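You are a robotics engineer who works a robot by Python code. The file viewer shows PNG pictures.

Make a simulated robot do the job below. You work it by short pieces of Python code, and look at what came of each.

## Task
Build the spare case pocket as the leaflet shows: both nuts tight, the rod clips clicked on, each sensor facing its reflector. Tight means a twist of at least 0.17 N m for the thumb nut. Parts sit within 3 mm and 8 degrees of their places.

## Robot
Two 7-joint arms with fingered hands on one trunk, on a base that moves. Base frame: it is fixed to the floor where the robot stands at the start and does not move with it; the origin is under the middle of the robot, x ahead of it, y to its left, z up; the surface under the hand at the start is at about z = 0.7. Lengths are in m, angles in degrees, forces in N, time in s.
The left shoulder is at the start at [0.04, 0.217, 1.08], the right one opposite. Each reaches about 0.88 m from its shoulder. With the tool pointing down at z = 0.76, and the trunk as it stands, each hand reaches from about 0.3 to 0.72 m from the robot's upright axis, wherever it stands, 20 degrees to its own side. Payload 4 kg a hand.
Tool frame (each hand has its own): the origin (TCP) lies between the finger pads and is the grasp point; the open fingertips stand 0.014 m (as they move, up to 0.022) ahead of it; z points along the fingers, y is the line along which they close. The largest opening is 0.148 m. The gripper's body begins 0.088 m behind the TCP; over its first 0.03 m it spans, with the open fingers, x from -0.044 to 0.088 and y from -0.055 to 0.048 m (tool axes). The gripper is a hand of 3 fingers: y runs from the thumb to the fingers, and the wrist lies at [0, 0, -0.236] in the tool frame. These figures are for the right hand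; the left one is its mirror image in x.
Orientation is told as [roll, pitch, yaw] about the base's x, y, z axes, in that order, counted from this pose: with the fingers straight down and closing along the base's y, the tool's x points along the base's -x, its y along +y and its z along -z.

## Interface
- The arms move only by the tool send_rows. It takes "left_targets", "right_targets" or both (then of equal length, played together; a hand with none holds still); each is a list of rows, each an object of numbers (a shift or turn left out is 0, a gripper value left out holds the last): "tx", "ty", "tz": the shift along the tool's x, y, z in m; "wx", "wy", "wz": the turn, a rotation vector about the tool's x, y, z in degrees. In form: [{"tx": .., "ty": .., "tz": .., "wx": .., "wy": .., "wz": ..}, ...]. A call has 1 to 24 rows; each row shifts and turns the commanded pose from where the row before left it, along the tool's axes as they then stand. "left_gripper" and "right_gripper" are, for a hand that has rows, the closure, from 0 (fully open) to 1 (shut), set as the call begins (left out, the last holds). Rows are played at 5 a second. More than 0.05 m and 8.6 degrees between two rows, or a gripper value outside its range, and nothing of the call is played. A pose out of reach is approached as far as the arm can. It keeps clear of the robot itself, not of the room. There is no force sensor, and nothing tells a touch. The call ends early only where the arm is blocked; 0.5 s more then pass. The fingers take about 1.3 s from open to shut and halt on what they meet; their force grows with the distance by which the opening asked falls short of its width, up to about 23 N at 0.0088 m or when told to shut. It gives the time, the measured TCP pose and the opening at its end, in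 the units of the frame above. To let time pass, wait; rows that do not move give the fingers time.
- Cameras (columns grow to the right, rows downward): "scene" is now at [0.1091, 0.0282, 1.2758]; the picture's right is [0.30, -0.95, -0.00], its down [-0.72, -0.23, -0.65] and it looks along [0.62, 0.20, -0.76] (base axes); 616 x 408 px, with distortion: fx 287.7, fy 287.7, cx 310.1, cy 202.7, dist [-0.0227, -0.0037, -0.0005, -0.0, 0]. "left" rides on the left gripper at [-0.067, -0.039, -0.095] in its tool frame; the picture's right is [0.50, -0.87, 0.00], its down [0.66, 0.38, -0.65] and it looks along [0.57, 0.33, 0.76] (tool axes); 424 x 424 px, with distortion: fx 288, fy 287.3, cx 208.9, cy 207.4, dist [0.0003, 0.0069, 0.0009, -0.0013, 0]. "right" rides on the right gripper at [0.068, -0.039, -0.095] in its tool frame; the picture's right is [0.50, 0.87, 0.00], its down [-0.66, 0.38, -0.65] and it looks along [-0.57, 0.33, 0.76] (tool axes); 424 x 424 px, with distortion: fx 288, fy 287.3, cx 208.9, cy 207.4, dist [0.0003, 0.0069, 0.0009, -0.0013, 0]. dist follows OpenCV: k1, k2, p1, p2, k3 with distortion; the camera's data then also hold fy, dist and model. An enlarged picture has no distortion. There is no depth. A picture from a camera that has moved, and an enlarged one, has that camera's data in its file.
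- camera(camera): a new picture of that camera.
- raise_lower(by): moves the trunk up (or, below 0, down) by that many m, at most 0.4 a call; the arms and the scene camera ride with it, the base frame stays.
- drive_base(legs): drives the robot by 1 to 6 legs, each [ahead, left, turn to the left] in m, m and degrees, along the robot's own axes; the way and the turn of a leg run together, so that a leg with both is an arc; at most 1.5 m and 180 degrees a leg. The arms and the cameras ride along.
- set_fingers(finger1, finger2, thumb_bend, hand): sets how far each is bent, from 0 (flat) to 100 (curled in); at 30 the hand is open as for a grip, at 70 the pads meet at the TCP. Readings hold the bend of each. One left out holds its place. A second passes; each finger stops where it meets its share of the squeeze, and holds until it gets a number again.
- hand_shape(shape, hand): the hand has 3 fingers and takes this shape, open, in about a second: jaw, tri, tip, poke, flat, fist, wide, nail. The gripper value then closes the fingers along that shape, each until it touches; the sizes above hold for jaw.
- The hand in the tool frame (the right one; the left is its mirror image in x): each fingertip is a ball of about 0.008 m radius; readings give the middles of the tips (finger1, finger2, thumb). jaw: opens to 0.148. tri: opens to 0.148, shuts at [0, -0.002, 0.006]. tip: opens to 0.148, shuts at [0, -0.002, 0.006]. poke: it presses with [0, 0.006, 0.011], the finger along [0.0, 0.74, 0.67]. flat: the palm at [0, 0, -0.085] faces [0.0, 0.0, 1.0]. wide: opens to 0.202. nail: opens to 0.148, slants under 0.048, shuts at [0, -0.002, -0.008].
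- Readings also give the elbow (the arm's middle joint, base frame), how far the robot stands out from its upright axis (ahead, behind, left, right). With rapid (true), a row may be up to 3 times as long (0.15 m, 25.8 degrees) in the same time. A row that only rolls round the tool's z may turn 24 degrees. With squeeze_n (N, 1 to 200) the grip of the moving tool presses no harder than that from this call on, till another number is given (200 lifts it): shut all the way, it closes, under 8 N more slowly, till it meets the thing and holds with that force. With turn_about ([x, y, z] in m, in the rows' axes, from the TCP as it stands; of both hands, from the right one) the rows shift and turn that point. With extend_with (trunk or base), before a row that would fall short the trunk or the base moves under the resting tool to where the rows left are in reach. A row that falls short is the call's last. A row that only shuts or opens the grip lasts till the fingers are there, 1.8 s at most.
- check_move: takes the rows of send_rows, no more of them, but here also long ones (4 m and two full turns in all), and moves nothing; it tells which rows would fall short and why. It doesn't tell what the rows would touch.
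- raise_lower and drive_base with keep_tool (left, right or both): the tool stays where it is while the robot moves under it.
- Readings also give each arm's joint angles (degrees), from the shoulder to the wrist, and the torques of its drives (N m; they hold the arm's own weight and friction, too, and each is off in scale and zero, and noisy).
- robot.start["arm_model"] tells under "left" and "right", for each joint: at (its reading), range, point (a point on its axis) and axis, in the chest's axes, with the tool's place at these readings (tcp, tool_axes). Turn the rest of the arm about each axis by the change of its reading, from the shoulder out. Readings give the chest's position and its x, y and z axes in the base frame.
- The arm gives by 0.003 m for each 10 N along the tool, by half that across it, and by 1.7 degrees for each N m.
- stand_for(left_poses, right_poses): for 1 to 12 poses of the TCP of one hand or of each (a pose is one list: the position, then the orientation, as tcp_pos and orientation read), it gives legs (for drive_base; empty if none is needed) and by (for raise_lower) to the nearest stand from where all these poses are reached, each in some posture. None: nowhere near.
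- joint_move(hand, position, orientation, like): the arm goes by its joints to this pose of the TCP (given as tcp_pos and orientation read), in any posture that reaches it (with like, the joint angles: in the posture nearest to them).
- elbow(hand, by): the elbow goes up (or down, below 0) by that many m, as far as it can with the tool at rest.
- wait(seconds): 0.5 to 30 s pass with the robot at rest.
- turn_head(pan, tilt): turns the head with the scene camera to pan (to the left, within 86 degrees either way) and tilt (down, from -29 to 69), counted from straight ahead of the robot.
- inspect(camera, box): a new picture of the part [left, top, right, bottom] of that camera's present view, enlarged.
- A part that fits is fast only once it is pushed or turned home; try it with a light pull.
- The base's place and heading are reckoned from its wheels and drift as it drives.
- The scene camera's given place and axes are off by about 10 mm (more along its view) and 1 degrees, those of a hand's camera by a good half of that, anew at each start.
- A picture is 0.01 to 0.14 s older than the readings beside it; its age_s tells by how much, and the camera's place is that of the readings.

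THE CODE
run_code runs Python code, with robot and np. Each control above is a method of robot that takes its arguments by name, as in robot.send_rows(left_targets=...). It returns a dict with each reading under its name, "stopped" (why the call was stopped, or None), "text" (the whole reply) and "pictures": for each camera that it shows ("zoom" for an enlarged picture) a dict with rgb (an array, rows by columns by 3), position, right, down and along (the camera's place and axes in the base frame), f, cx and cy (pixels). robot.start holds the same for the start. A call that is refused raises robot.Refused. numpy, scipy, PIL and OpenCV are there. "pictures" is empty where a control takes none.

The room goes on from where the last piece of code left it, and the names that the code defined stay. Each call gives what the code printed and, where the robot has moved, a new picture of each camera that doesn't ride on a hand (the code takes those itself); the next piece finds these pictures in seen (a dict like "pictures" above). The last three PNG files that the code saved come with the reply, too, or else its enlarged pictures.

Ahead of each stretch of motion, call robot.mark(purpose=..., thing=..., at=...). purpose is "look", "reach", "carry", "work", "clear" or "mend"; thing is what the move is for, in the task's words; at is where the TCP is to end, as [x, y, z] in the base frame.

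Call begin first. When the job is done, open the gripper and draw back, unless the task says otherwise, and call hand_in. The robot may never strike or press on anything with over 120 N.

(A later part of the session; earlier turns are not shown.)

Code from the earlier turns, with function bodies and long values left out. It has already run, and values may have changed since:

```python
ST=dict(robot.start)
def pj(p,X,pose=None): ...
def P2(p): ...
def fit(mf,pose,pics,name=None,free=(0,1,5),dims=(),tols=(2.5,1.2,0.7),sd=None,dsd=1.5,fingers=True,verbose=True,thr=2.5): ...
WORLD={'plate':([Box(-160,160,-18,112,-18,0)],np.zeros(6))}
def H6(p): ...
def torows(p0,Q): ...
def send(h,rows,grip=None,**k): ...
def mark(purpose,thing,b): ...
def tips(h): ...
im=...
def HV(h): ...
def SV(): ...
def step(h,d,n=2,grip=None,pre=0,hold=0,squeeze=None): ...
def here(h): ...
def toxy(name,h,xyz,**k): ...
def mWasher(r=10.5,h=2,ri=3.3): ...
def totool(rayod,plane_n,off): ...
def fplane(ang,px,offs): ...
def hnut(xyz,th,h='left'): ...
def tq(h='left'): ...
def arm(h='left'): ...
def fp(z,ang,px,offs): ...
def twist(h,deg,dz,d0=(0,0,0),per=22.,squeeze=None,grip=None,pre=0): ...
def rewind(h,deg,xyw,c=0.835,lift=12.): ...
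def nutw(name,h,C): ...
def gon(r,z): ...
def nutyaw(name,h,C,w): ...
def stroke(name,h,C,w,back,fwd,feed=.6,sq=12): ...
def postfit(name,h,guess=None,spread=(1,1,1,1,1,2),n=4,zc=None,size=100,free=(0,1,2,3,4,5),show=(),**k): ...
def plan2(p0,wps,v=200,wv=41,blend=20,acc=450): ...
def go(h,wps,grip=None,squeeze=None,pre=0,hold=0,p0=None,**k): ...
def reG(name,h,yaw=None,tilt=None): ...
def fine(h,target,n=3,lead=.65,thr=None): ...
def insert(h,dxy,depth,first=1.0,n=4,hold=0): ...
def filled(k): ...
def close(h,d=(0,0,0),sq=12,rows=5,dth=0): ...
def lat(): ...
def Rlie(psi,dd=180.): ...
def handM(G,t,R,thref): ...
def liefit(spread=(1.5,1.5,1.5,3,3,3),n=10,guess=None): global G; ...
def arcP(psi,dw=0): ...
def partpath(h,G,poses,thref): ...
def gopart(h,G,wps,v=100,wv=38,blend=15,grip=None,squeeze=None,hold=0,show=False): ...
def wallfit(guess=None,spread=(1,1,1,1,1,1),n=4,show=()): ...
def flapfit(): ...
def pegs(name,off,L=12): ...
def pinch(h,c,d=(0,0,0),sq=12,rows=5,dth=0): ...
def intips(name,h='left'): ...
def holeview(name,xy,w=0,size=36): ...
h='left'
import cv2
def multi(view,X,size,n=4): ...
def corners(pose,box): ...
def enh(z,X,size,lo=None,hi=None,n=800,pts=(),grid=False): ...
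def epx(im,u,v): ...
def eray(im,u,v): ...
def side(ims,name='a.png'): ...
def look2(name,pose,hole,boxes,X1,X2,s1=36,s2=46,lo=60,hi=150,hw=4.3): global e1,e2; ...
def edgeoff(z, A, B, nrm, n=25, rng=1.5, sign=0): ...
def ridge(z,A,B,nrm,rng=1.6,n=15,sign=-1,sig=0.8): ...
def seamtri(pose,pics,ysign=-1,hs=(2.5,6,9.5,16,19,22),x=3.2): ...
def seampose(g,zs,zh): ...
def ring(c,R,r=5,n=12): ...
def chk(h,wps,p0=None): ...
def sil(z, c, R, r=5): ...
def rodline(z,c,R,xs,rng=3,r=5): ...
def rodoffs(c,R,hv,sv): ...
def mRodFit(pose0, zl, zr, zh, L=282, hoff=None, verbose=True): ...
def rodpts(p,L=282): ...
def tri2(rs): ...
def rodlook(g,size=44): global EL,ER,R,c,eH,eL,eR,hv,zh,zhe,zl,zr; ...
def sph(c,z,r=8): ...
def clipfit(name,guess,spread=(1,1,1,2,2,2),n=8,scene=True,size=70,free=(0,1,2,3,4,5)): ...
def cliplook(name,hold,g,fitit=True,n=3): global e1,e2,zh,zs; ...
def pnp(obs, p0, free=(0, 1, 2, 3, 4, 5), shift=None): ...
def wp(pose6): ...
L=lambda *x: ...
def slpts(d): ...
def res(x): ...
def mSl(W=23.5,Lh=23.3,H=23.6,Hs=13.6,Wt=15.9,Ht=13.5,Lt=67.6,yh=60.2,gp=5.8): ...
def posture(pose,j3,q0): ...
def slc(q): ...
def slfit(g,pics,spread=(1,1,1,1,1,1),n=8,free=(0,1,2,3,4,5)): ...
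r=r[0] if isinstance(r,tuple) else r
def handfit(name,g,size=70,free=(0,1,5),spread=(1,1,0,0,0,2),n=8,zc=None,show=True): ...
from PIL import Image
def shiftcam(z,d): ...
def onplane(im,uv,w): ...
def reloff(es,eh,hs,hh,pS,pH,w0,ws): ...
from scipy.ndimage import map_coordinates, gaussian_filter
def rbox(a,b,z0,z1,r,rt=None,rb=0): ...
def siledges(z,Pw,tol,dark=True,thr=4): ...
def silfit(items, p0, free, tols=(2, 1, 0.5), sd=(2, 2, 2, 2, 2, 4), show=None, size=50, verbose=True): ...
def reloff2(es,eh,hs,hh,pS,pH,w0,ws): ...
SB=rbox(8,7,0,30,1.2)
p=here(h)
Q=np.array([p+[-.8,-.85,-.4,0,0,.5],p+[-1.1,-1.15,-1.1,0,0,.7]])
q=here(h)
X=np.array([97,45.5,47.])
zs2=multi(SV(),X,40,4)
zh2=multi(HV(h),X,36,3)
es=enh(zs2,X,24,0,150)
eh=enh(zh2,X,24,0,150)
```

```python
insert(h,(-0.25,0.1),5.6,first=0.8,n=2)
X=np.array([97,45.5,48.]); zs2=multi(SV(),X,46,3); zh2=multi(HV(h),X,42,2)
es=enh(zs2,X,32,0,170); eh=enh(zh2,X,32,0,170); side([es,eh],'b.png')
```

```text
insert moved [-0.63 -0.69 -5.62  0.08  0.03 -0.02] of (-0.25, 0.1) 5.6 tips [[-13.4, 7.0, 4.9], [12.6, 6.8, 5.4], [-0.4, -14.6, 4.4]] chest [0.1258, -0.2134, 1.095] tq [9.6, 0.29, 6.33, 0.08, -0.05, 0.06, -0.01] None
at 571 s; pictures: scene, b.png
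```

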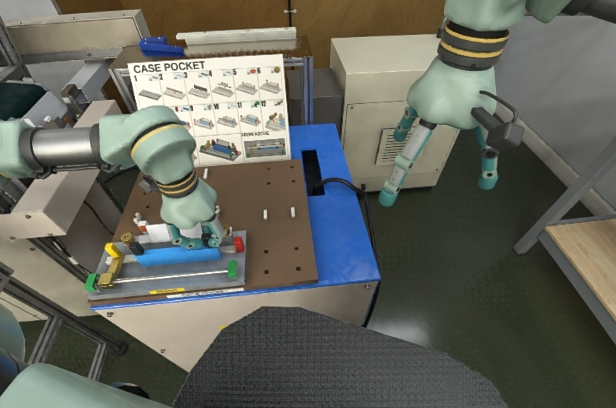

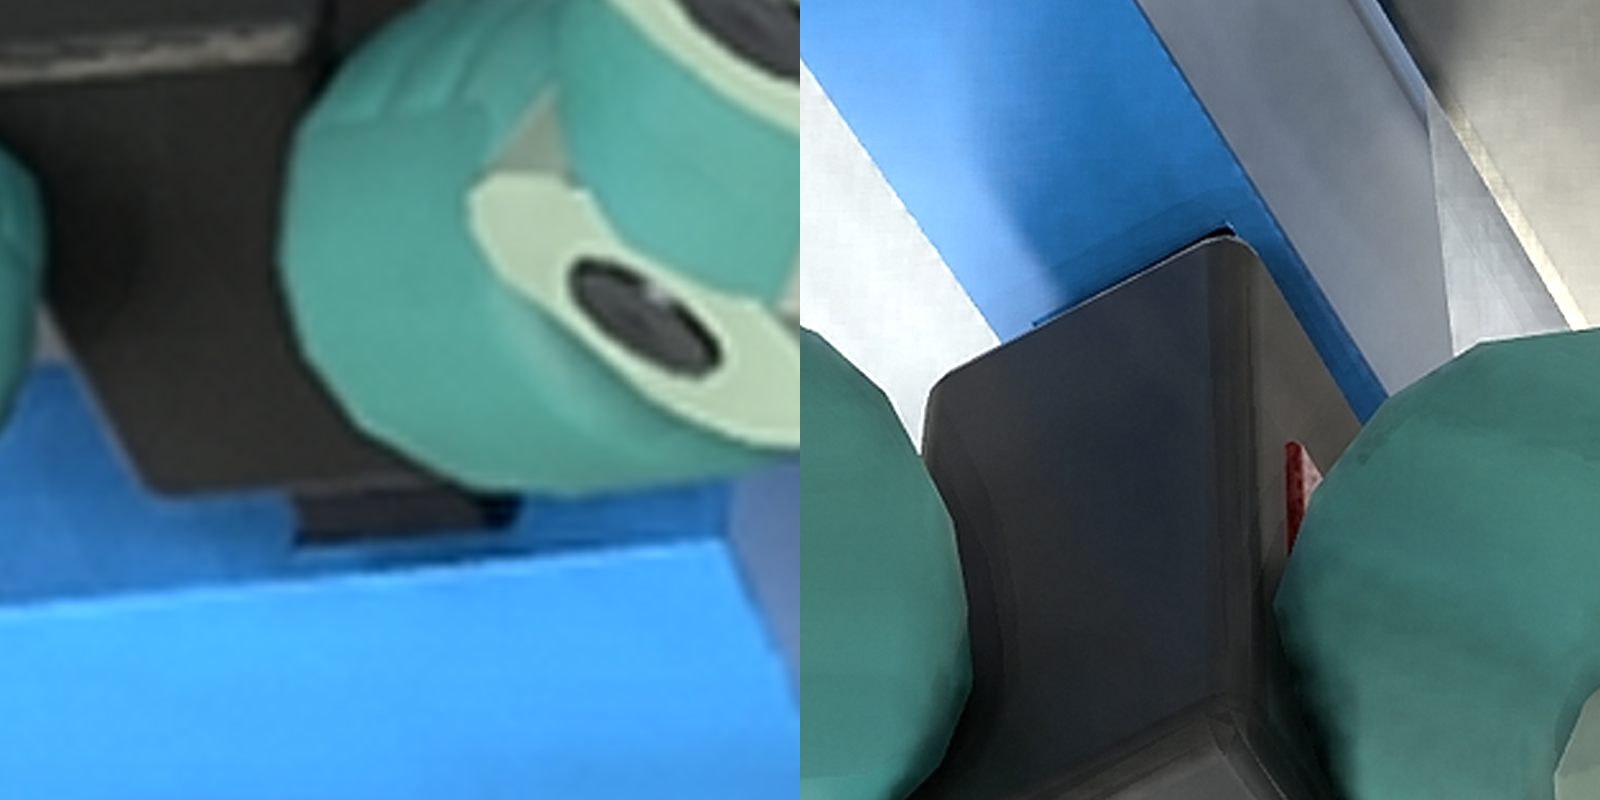

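```python
mark('work','sensor',(97,43,72))
step(h,(0,0,-10.6),n=3); print(tips(h), ST[h+'_joint torques'])
X=np.array([95,44,48.]); zs2=multi(SV(),X,50,3); zh2=multi(HV(h),X,46,2)
pts=[[89,38.5,45],[105,38.5,45],[89,52.5,45]]
es=enh(zs2,X,38,0,170,pts=pts); eh=enh(zh2,X,38,0,170,pts=pts); side([es,eh],'b.png')
```

```text
left step [  0.    0.  -10.6   0.    0.    0. ] at [97.36 42.84 74.1   0.97  0.22 89.45] moved [ 0.26  0.64 -7.45  0.   -0.12  0.1 ] width 16.8 t 572.0
[[-13.    7.    5.4]
 [ 12.3   6.    4.6]
 [ -0.4 -14.6   4.4]] [8.27, 0.51, 5.21, 0.18, -0.09, -0.08, -0.01]
at 572 s; pictures: scene, b.png
```

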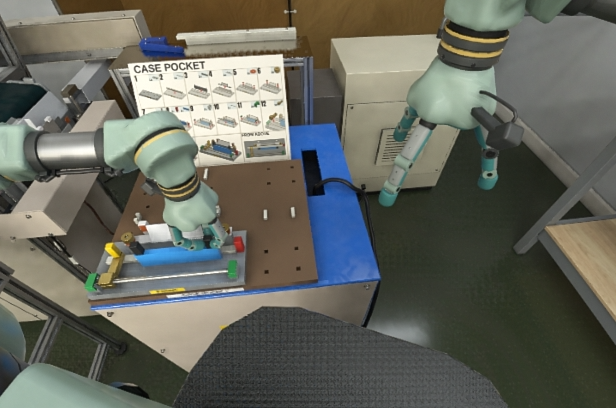

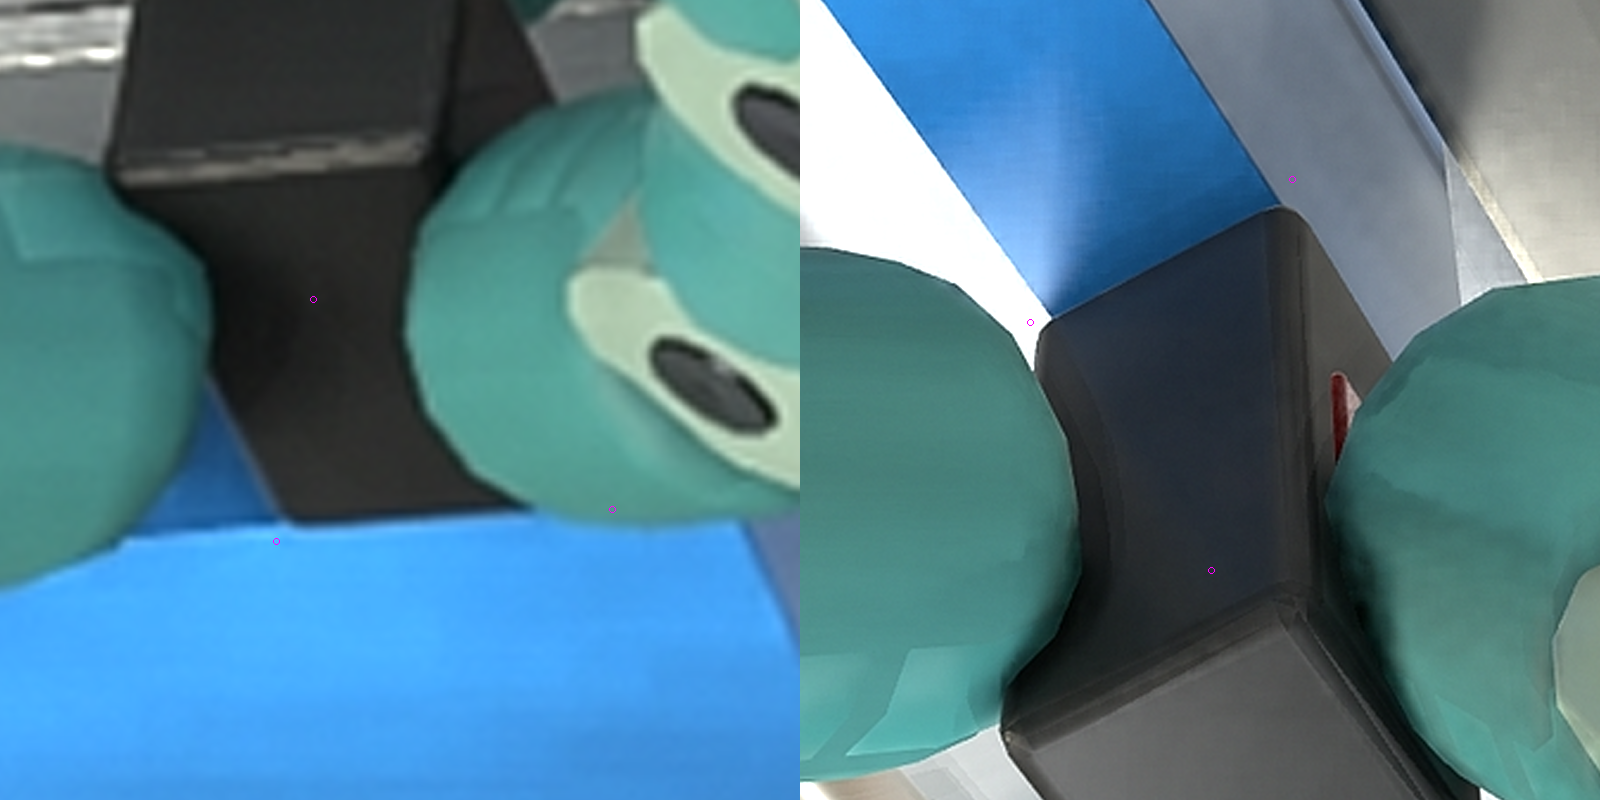

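```python
mark('clear','sensor',(97,43,74))
step(h,(0,0,2.8),n=2,grip=0.79,pre=1,hold=2); print(tips(h))
g=np.array([97,45.5,46,0,0,0.])
X=g[:3]+[0,0,14]; z=multi(HV(h),X,80,3); zs=multi(SV(),X,100,3)
pq=silfit([(z,SB),(zs,SB)],g,(0,1,2,3,4,5),show='a.png',size=76); WORLD['sens2']=(WORLD['sens2'][0],pq); intips('sens2')
```

```text
left step [0.  0.  2.8 0.  0.  0. ] at [97.72 42.3  73.61  0.99  0.42 89.32] moved [ 0.37 -0.54 -0.49  0.01  0.2  -0.12] width 30.6 t 573.9
[[-19.5  11.2   6. ]
 [ 19.8  11.2   4.8]
 [ -0.5 -22.2   5.7]]
sil [97.07 45.42 46.53 -0.02 -0.01  0.11] n [74, 56] med 0.15 mean -0.08 sd [0.19 0.1  0.15 0.28 0.46 0.74]
tips in part frame [[-19.0, -14.0, 21.0], [20.3, -14.5, 21.9], [0.4, 19.2, 21.8]]
at 574 s; pictures: scene, a.png
```

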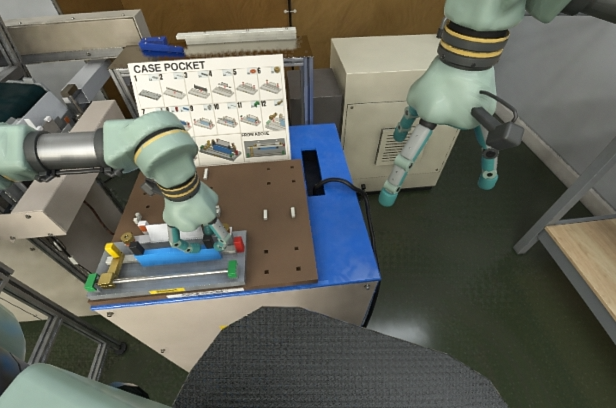

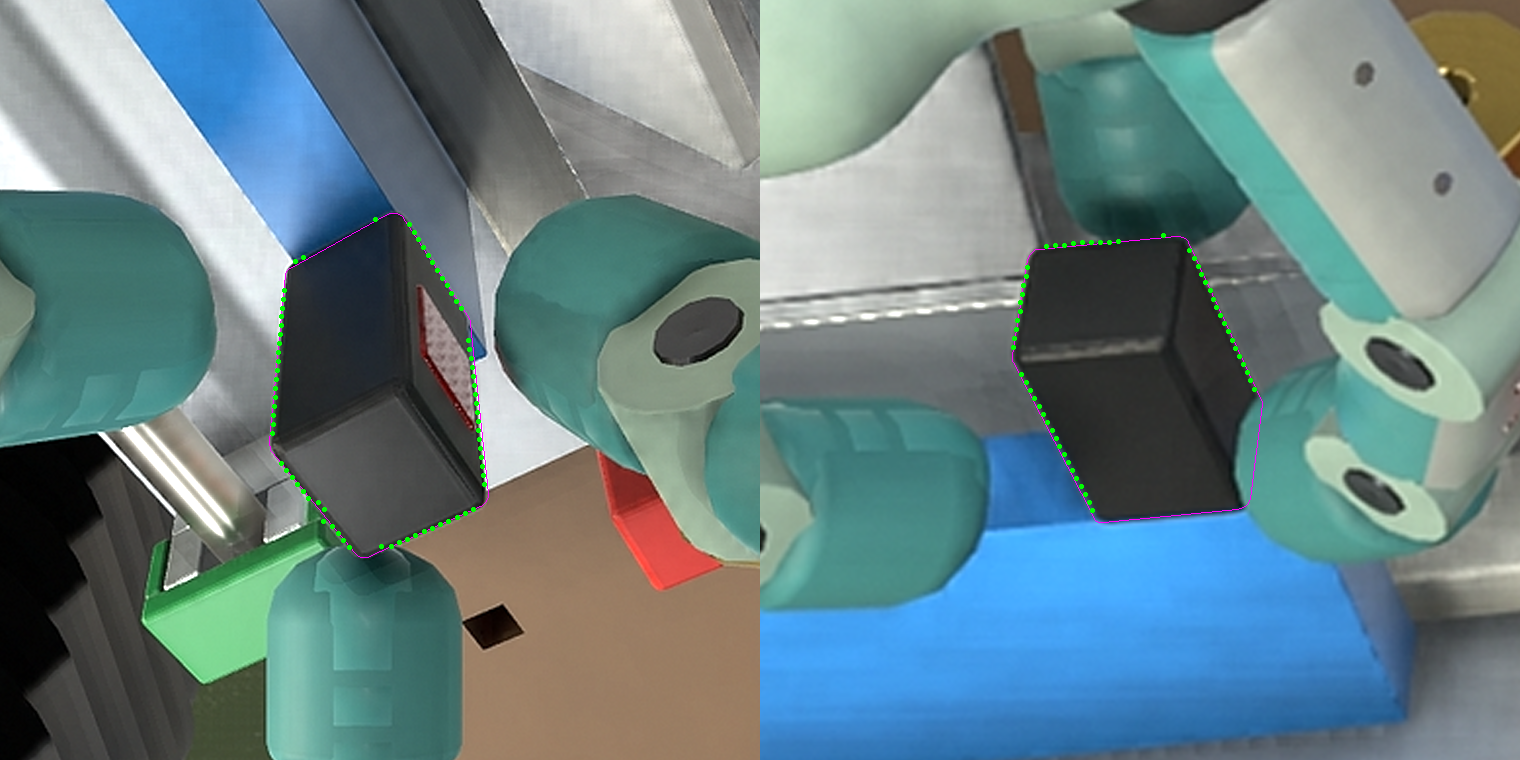

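```python
mark('clear','case pocket',(-30,140,185))
p=here(h)
go(h,[[p[0],p[1],120,0.5,0.2,89.5]],v=[80],blend=[])
go(h,[[80,58,152,0,0,90],[-30,140,185,0,0,90]],v=[110,130],blend=[25],grip=0.0)
zs=multi(SV(),np.array([0,45,30.]),380,3)
im=Image.fromarray(zs['rgb'].astype(np.uint8)); im.resize((1400,int(1400*im.size[1]/im.size[0])),Image.BICUBIC).save('a.png')
r=robot.camera(camera='left'); Image.fromarray(r['pictures']['left']['rgb']).resize((1000,1000),Image.BICUBIC).save('b.png')
```

```text
Traceback (most recent call last):
  File "code361", line 3, in <module>
    go(h,[[p[0],p[1],120,0.5,0.2,89.5]],v=[80],blend=[])
    ~~^^^^^^^^^^^^^^^^^^^^^^^^^^^^^^^^^^^^^^^^^^^^^^^^^^
  File "code146", line 21, in go
    p=here(h) if p0 is None else np.array(p0,float); Q=plan2(p,wps,**k); rows=[{}]*pre+torows(p,Q)+[{}]*hold
                                                       ~~~~~^^^^^^^^^^^
  File "code146", line 3, in plan2
    v=np.broadcast_to(np.array(v,float),(n,)); b=np.broadcast_to(np.array(blend,float),(max(n-1,1),))
                                                 ~~~~~~~~~~~~~~~^^^^^^^^^^^^^^^^^^^^^^^^^^^^^^^^^^^^^
ValueError: operands could not be broadcast together with remapped shapes [original->remapped]: (0,)  and requested shape (1,)
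at 574 s; pictures: none, as the robot has not moved
```

```python
mark('clear','case pocket',(-30,140,185))
p=here(h)
go(h,[[p[0],p[1],120,0.5,0.2,89.5]],v=80)
go(h,[[80,58,152,0,0,90],[-30,140,185,0,0,90]],v=[110,130],blend=[25],grip=0.0)
zs=multi(SV(),np.array([0,45,30.]),380,3)
im=Image.fromarray(zs['rgb'].astype(np.uint8)); im.resize((1400,int(1400*im.size[1]/im.size[0])),Image.BICUBIC).save('a.png')
r=robot.camera(camera='left'); Image.fromarray(r['pictures']['left']['rgb']).resize((1000,1000),Image.BICUBIC).save('b.png')
```

```text
left 4 rows, at [ 97.82  41.92 120.31   0.92   0.34  89.38] err [ 0.09 -0.37  0.31  0.42  0.14 -0.12] width 30.6 t 575.1 j [88.9, 70.9, -88.9, 132.0, -127.1, 110.2, 49.4] elbow [-173.  -18.  357.] tq [10.59, -0.59, 6.74, -0.3, 0.03, 0.17, -0.08] None
left 9 rows, at [-31.45 141.12 183.88  -0.39  -0.24  90.38] err [-1.45  1.12 -1.12 -0.39 -0.24  0.38] width 146.2 t 577.4 j [99.7, 80.7, -89.2, 104.8, -128.6, 123.6, 6.5] elbow [-220.  -67.  375.] tq [9.98, -2.41, 7.36, -0.21, -0.16, 0.12, 0.0] None
at 577 s; pictures: scene, a.png, b.png
```

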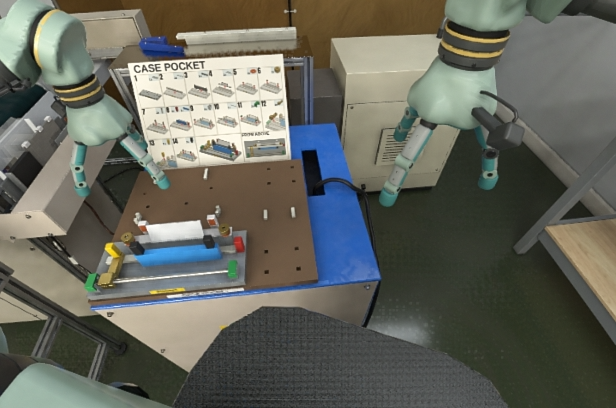

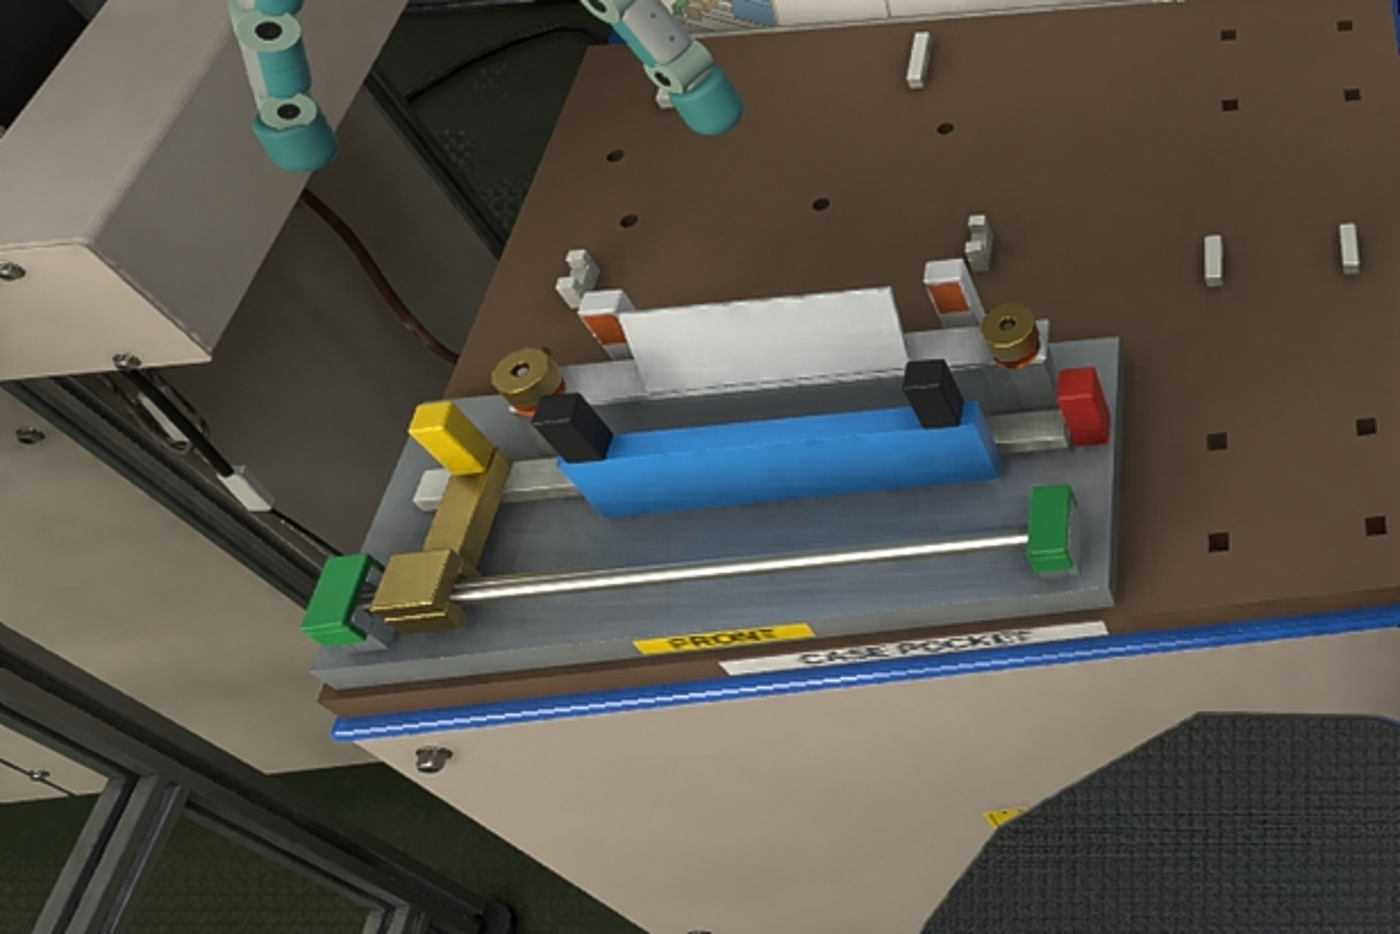

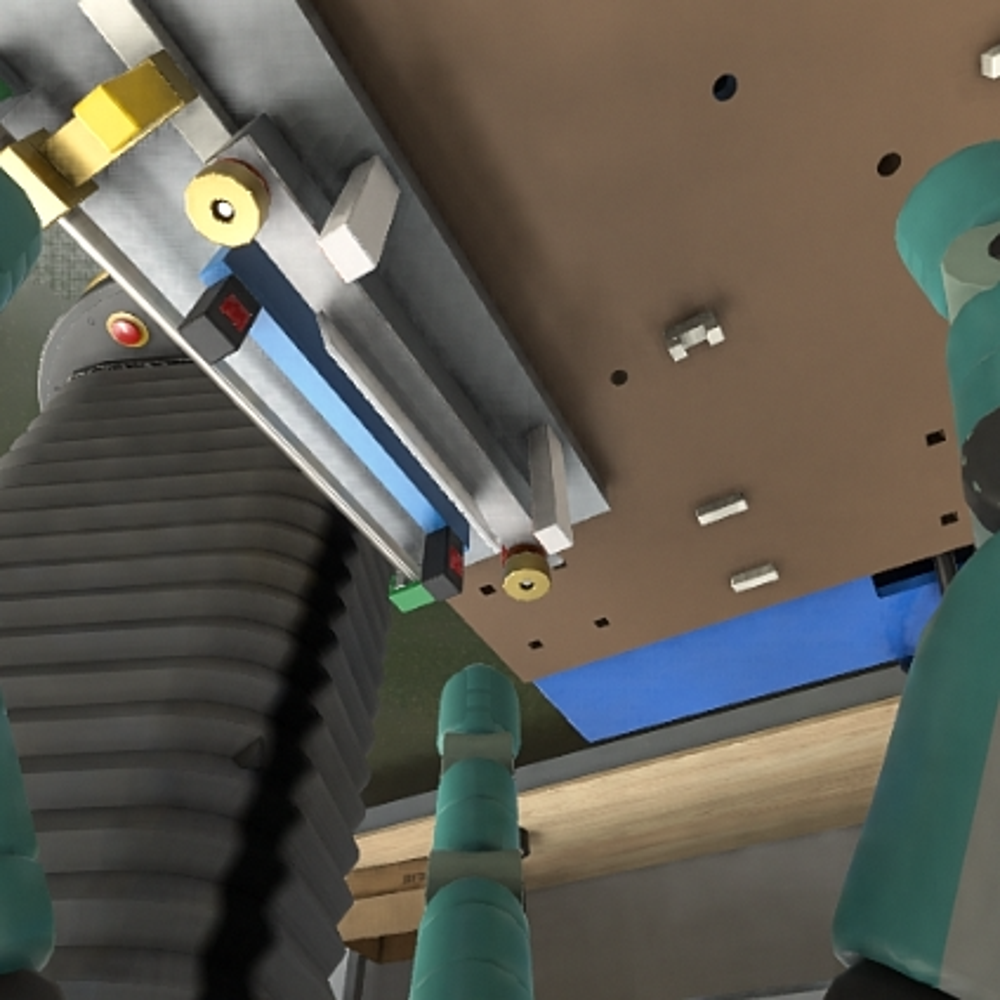

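```python
def zoomsave(box,name,k=3,n=3,cam='scene'):
    a=np.mean([robot.inspect(camera=cam,box=box)['pictures']['zoom']['rgb'].astype(float) for _ in range(n)],0).astype(np.uint8)
    im=Image.fromarray(a); im=im.resize((int(im.size[0]*k),int(im.size[1]*k)),Image.BICUBIC); im.save(name); return im
zoomsave([140,125,225,175],'a.png',k=2.2)
zoomsave([195,125,295,172],'b.png',k=2.4)
zoomsave([195,95,295,140],'c.png',k=2.4)
```

```text
at 577 s; pictures: a.png, b.png, c.png
```

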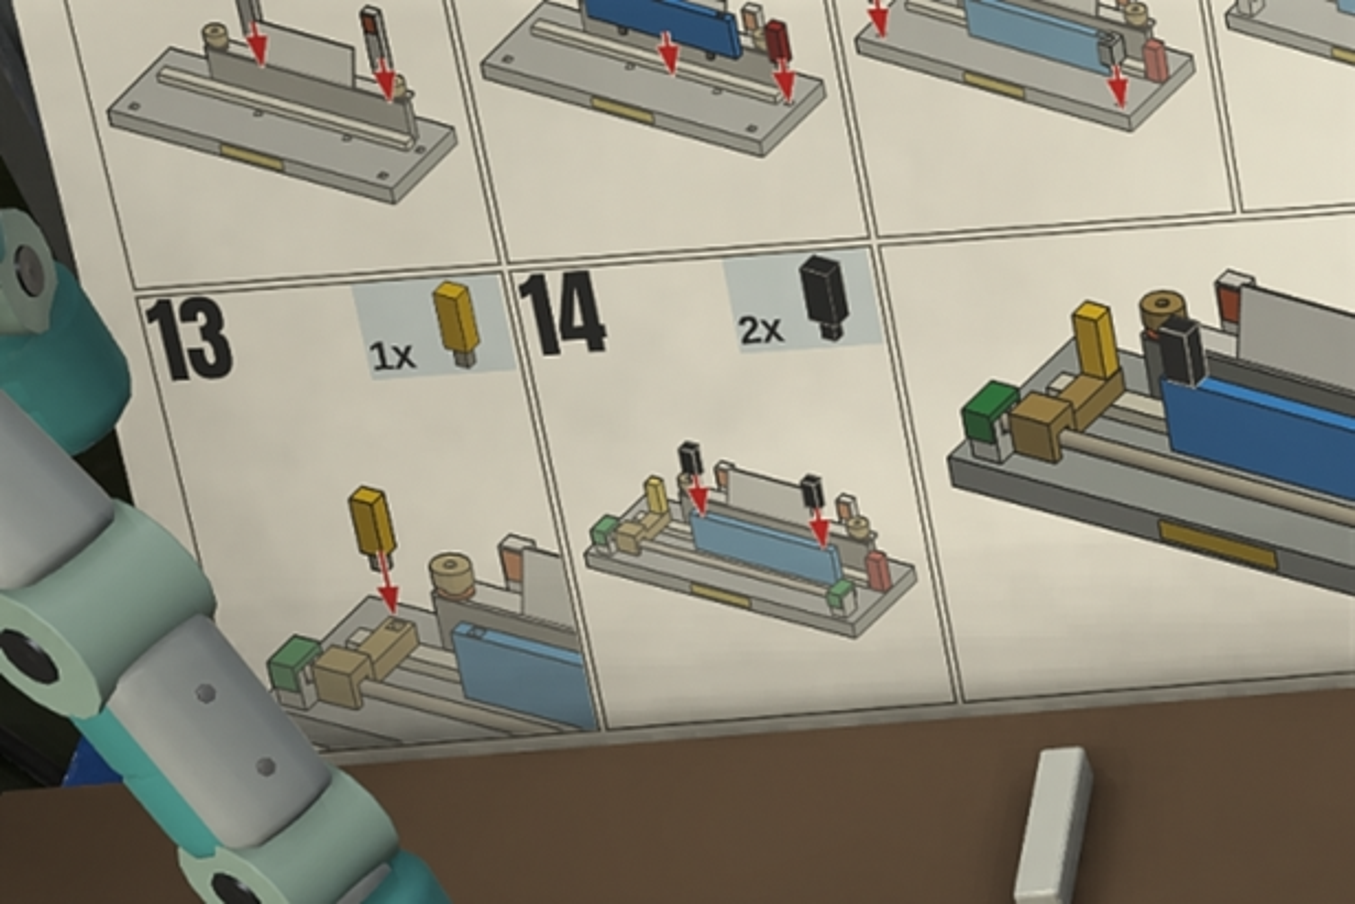

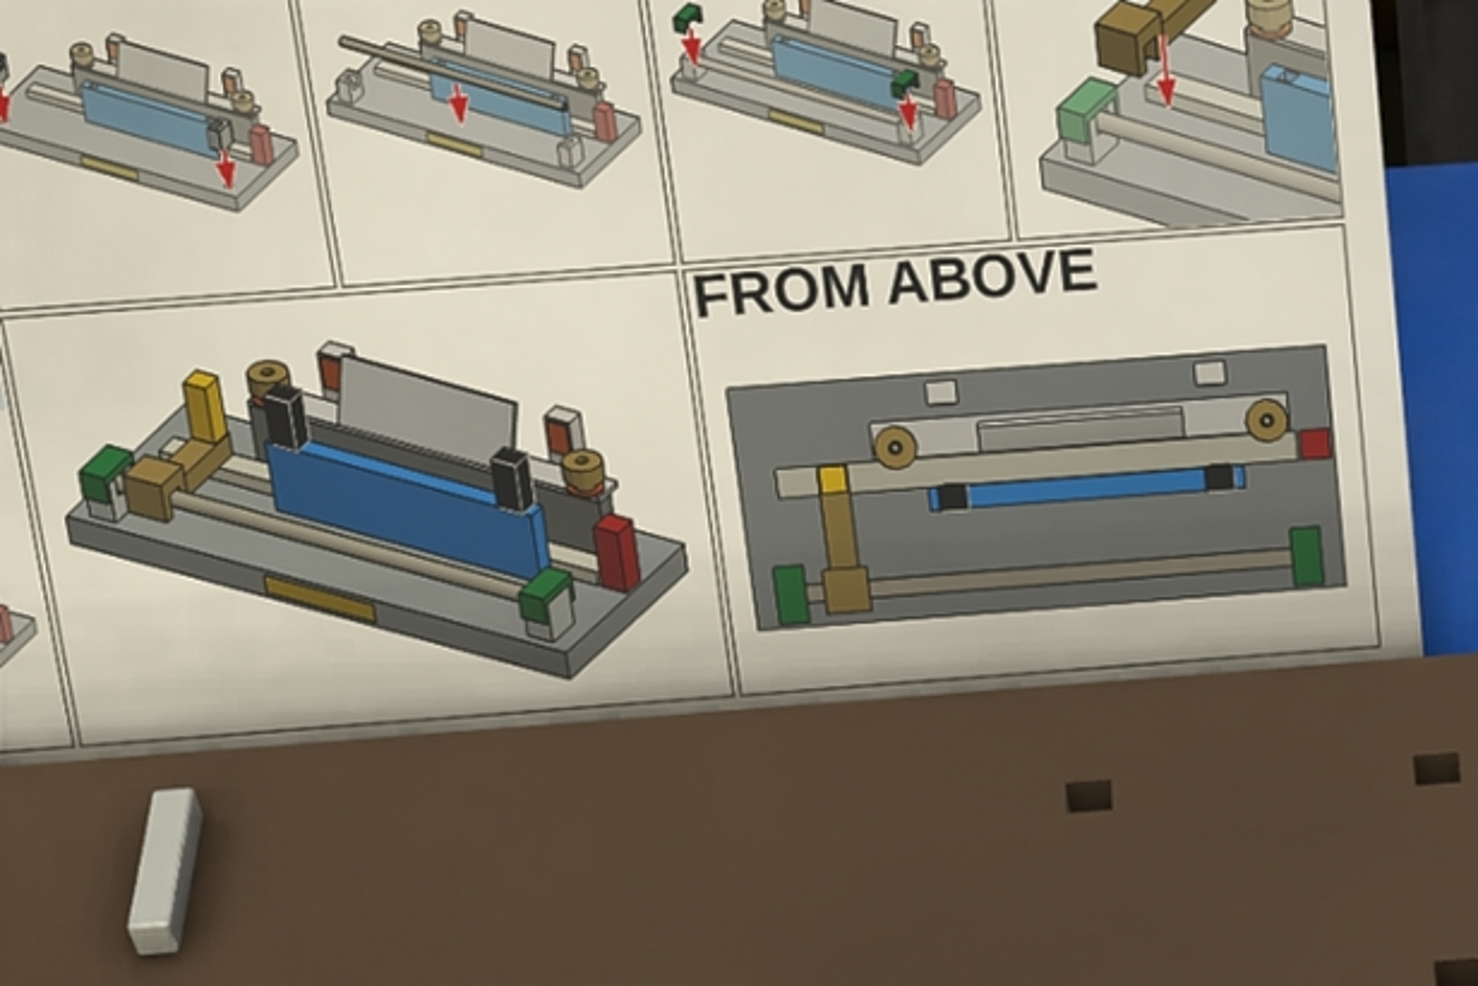

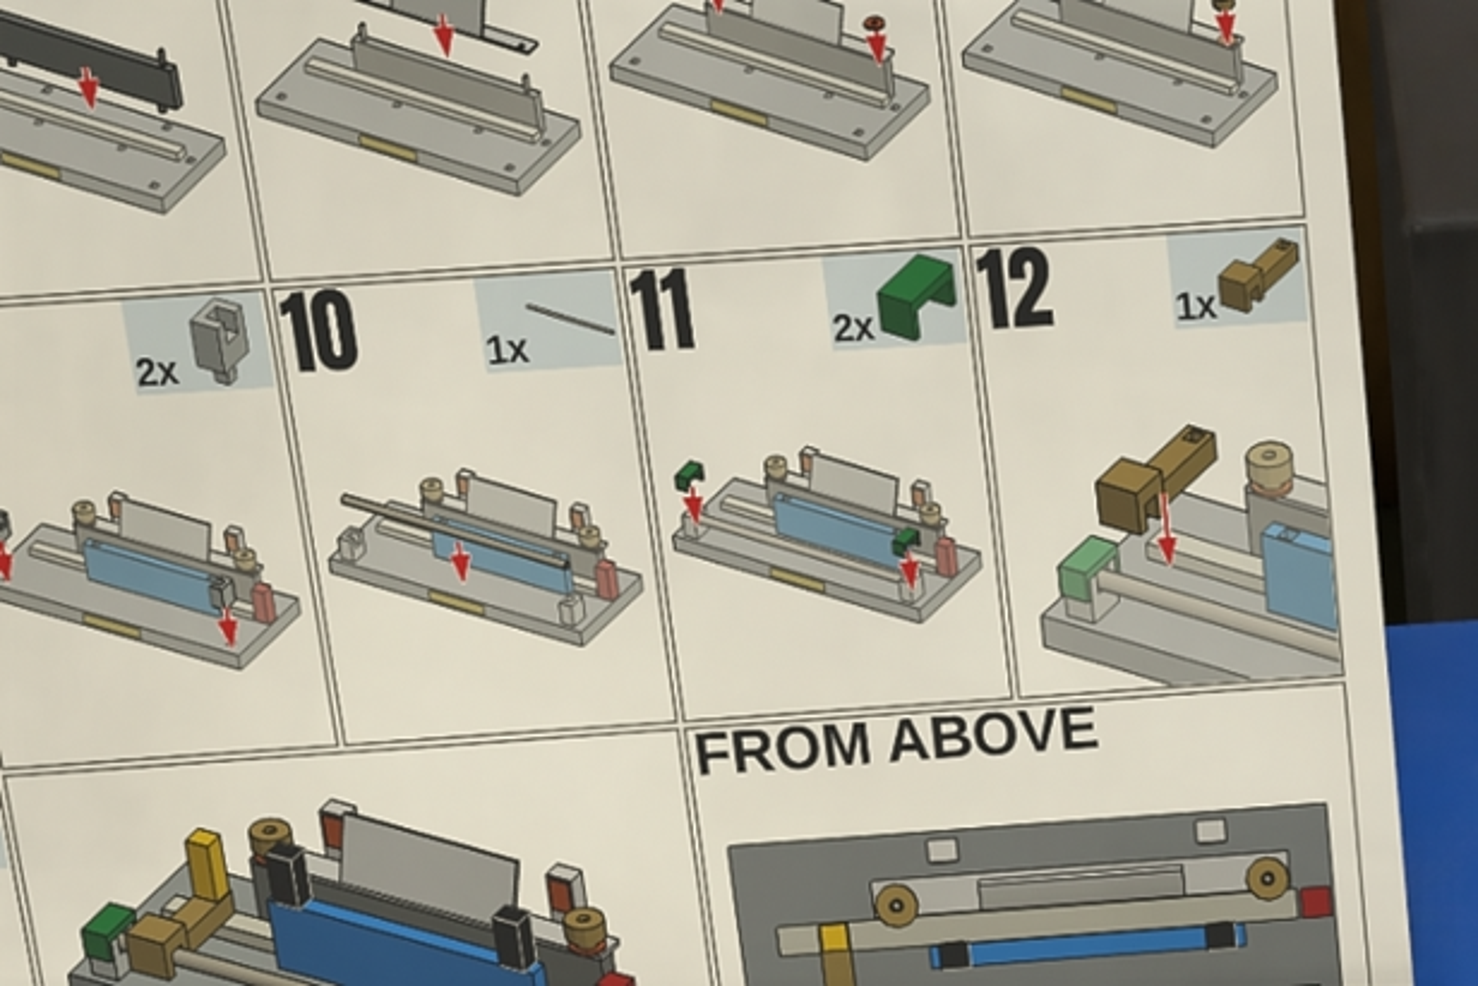

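```python
print({k:np.round(v[1],1).tolist() for k,v in WORLD.items()})
zoomsave([80,220,160,300],'a.png',k=2.2,n=4)
zoomsave([185,205,260,290],'b.png',k=2.2,n=4)
```

```text
{'plate': [0.0, 0.0, 0.0, 0.0, 0.0, 0.0], 'blue': [25.0, 45.5, 0.1, 0.0, 0.0, 0.0], 'wall': [25.3, 74.7, 0.0, 0.0, 0.0, 0.0], 'washer2': [124.8, 74.3, 48.0, 0.0, 0.0, 0.0], 'nut1': [-75.2, 75.3, 50.2, 0.0, 0.0, 0.0], 'nut2': [125.0, 74.9, 50.2, 0.0, 0.0, 0.0], 'red': [150.0, 60.0, 0.0, 0.0, 0.0, 0.0], 'yellow': [-109.3, 60.6, 23.0, 0.3, 0.2, -0.8], 'refl1': [-46.9, 102.0, 0.0, 0.0, 0.0, 0.0], 'refl2': [97.0, 102.0, 0.0, 0.0, 0.0, 0.0], 'sens1': [-47.2, 45.6, 46.8, 0.1, 0.1, 0.6], 'sens2': [97.1, 45.4, 46.5, -0.0, -0.0, 0.1], 'holder1': [-139.8, -0.2, 0.0, 0.0, 0.0, 182.3], 'holder2': [140.1, 0.0, 0.0, 0.0, 0.0, 0.0], 'clip1': [-139.7, 0.0, 14.4, 0.0, 0.0, 92.0], 'clip2': [140.3, 0.0, 14.4, 0.0, 0.0, 90.0], 'rod': [-0.3, 0.0, 18.7, 0.0, 0.0, 0.0], 'strip': [0.0, 60.0, 0.2, 0.0, 0.0, 0.0], 'flap': [26.0, 74.9, 45.5, -0.1, 0.2, 0.3], 'washer1': [-75.3, 74.6, 48.2, 0.0, 0.0, 0.0], 'stud2': [125.4, 75.2, 45.0, 0.0, 0.0, 0.0], 'stud1': [-75.3, 74.6, 45.0, 0.0, 0.0, 0.0], 'slider': [-109.3, 0.3, 9.2, -0.7, 0.0, 0.6]}
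at 577 s; pictures: a.png, b.png
```

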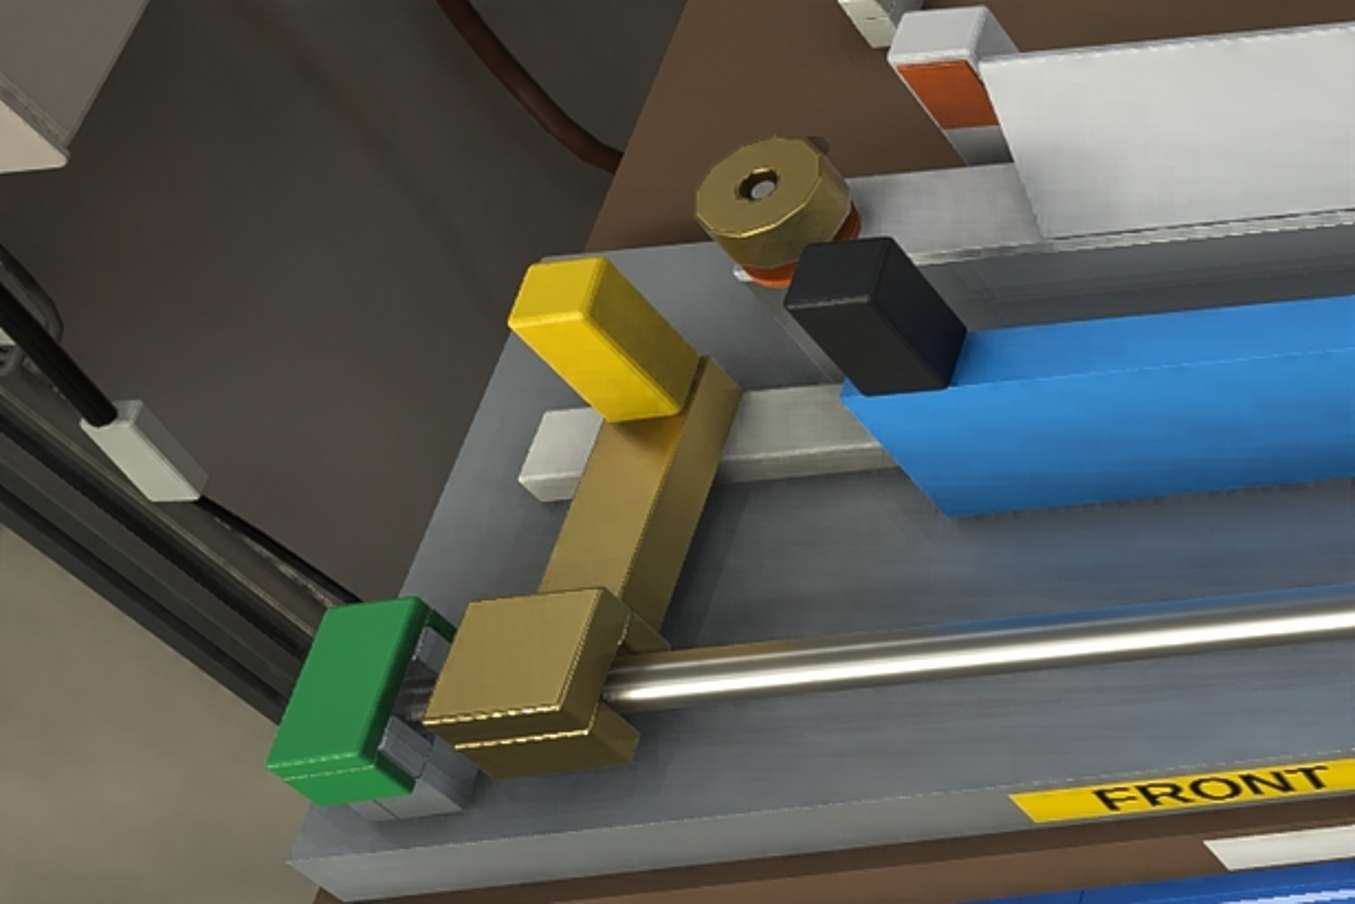

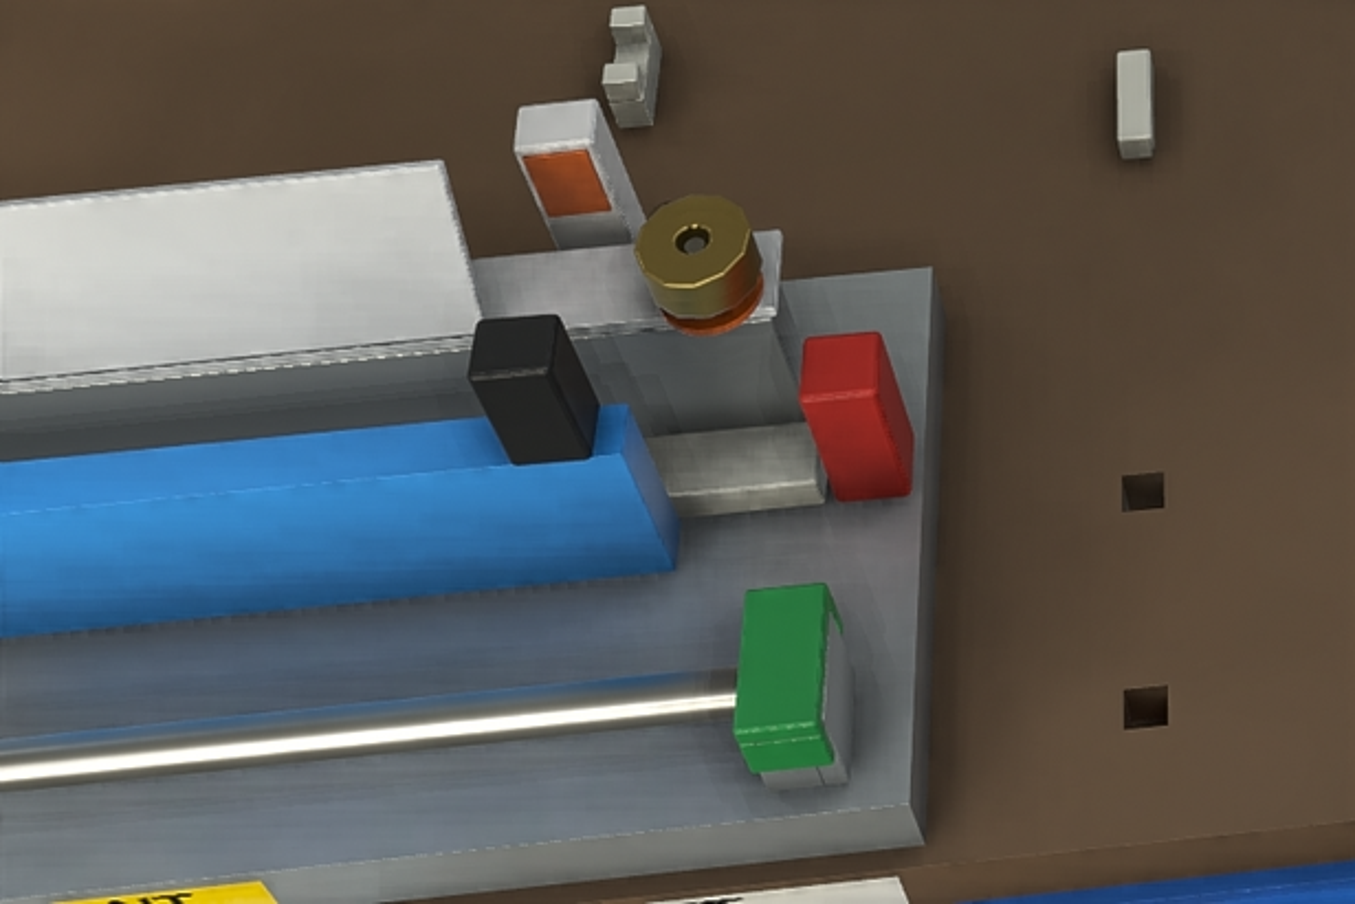

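```python
Hm=cv2.getPerspectiveTransform(np.float32([[727,387],[1326,345],[1347,585],[758,630]]),np.float32([[-160,112],[160,112],[160,-18],[-160,-18]]))
for n_,uv in dict(slider=(847,590),yellow=(833,478),clip1=(791,594),clip2=(1306,556),sens1=(953,497),sens2=(1219,476),red=(1314,444),nut1=(895,447),nut2=(1266,420)).items():
    x=Hm@np.r_[uv,1]; print('leaflet',n_,(x[:2]/x[2]).round(1))
W0={k:(v[0],np.array(v[1],float).copy()) for k,v in WORLD.items()}
WORLD['yellow']=(WORLD['yellow'][0],np.array([-110,60.8,22.2,0,0,0.]))
for n_,sz,zc in [('slider',110,12),('yellow',70,18),('red',70,20),('clip1',60,8),('clip2',60,8),('holder1',60,10),('holder2',60,10),('refl1',100,45),('refl2',100,45),('nut1',60,8),('nut2',60,8),('blue',230,22),('flap',260,15),('strip',330,4),('rod',330,0)]:
    m,p=WORLD[n_]; t,R=P2(np.array(p,float)); X=t+[0,30 if n_=='slider' else 0,zc]
    try:
        zs=multi(SV(),X,sz,2); fr=(0,2,5) if n_ in('slider','clip1','clip2','holder1','holder2','red','yellow') else ((0,2) if n_[:3] in('nut','ref') else (0,1,5))
        q,_=fit(m,np.array(p,float),[zs],n_,free=fr,tols=(1.5,.8,.5))
    except Exception as e: print(n_,'ERR',e)
for n_,u in (('sens1',-47),('sens2',97)):
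    g=np.array([u,45.5,46,0,0,0.]); zs=multi(SV(),g[:3]+[0,0,14],70,3); silfit([(zs,SB)],g,(0,2,5))
zh=multi(HV(h),np.array([20,60,55.]),230,2); side([enh(zh,[20,60,55.],190,0,220,n=1000)],'a.png')
```

```text
leaflet slider [-110.1   -0.1]
leaflet yellow [-110.3   60.2]
leaflet clip1 [-140.1    0. ]
leaflet clip2 [139.   -0.5]
leaflet sens1 [-48.   45.4]
leaflet sens2 [95.8 46.2]
leaflet red [148.8  59.7]
leaflet nut1 [-75.7  74.2]
leaflet nut2 [124.   74.4]
slider pose [-109.2     0.3     9.66   -0.7     0.      0.61]  sd [0.05 0.07 0.08] n 210 med 0.16
yellow pose [-109.69   60.8    22.55    0.      0.      4.39]  sd [0.06 0.09 0.44] n 88 med 0.13
red pose [150.22  60.    -0.4    0.     0.     2.02]  sd [0.04 0.12 0.38] n 104 med 0.07
clip1 pose [-139.69    0.     14.51    0.      0.     93.02]  sd [0.05 0.07 0.17] n 136 med 0.15
clip2 pose [140.54   0.    14.34   0.     0.    89.97]  sd [0.03 0.08 0.15] n 132 med 0.07
holder1 pose [-139.31   -0.22    0.48    0.      0.    181.63]  sd [0.1  0.13 0.39] n 55 med 0.10
holder2 pose [140.3    0.     0.36   0.     0.    -0.99]  sd [0.05 0.25 0.27] n 60 med 0.09
refl1 pose [-46.87 102.    -0.48   0.     0.     0.  ]  sd [0.06 0.1 ] n 45 med 0.06
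refl2 pose [ 97.55 102.    -0.03   0.     0.     0.  ]  sd [0.05 0.12] n 73 med 0.10
nut1 pose [-74.99  75.3   48.64   0.     0.     0.  ]  sd [0.08 0.1 ] n 73 med 0.18
nut2 pose [125.5  74.9  49.6   0.    0.    0. ]  sd [0.06 0.1 ] n 76 med 0.13
blue pose [25.05 45.92  0.1   0.    0.   -0.01]  sd [0.07 0.07 0.06] n 234 med 0.05
flap pose [26.17 74.54 45.48 -0.1   0.19  0.53]  sd [0.08 0.07 0.08] n 334 med 0.18
strip pose [-0.38 60.36  0.2   0.    0.    0.03]  sd [0.14 0.12 0.06] n 71 med 0.19
rod pose [-0.29 -0.95 18.7   0.    0.    0.31]  sd [3.   0.21 0.15] n 87 med 0.48
sil [-47.08  45.5   46.82   0.     0.   -11.69] n [67] med 0.05 mean -0.02 sd [0.03 0.15 0.72]
sil [97.06 45.5  46.61  0.    0.    4.01] n [57] med 0.02 mean 0.01 sd [0.03 0.18 0.55]
at 577 s; pictures: a.png
```

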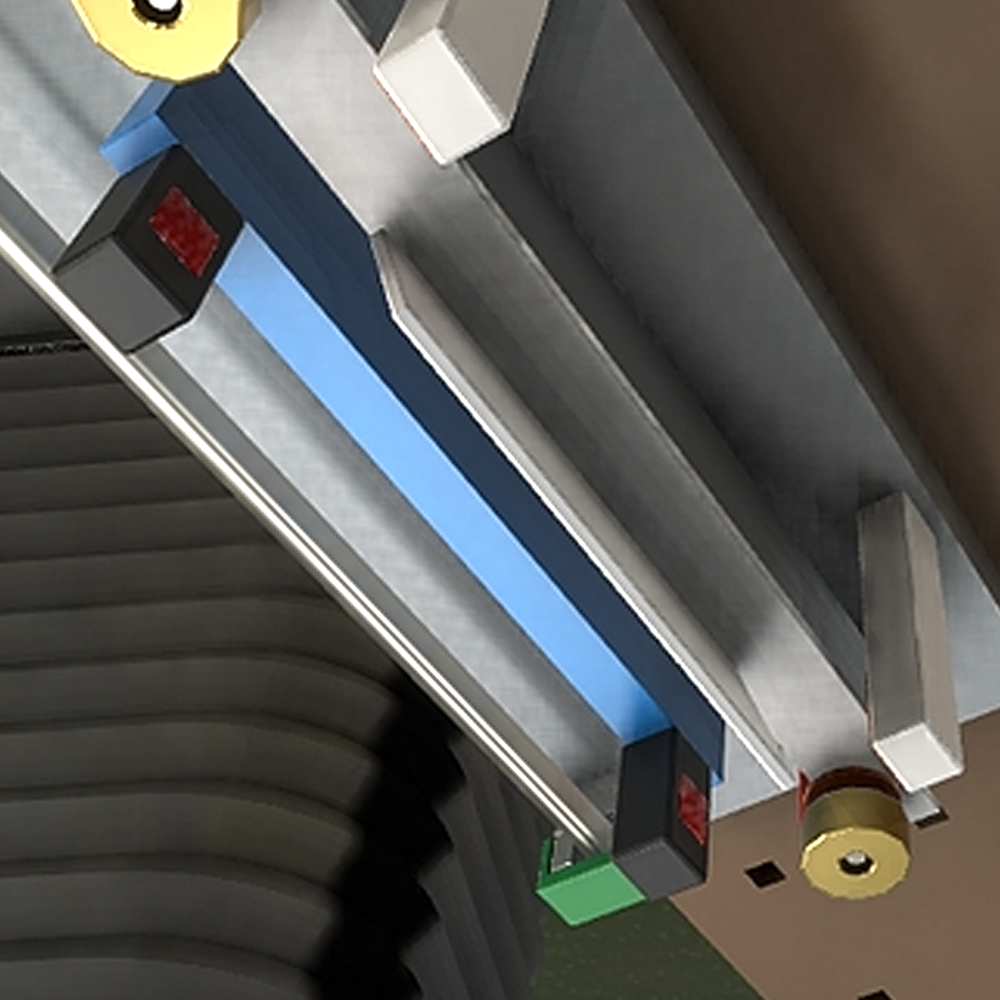

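```python
ims=[]
for n_,u in (('sens1',-47),('sens2',97)):
    X=np.array([u,45.5,62.]); zs=multi(SV(),X,60,5)
    e=enh(zs,X,40,0,130,pts=[[u+a*8,45.5+b*7,w] for a in (-1,1) for b in (-1,1) for w in (45.3,76.3)]); ims.append(e)
    I=gaussian_filter(zs['rgb'].astype(np.float32).mean(2),.7); out=[]
    for du in np.linspace(-5.5,5.5,12):
        vs=np.arange(36,42,.02); U=pj(zs,np.c_[np.full(len(vs),u+du),vs,np.full(len(vs),76.)]); pr=map_coordinates(I,[U[:,1],U[:,0]],order=1)
        k=(vs>37.5)&(vs<40.5); w_=np.clip(pr[k]-np.percentile(pr[k],50),0,None)**2; out.append((du,(vs[k]*w_).sum()/w_.sum()))
    out=np.array(out); print(n_,'front top edge yaw %.1f'%np.degrees(np.arctan(np.polyfit(out[:,0],out[:,1],1)[0])),out[:,1].round(2))
side(ims,'a.png'); print(ST['left_width'],ST['right_width'])
```

```text
sens1 front top edge yaw 1.7 [38.95 38.92 38.91 38.98 38.91 39.04 39.05 39.11 39.16 39.18 39.14 39.23]
sens2 front top edge yaw 1.5 [38.93 38.99 38.92 38.89 38.99 38.93 39.04 39.08 39.15 39.   39.24 39.18]
0.1462 0.1478
at 577 s; pictures: a.png
```

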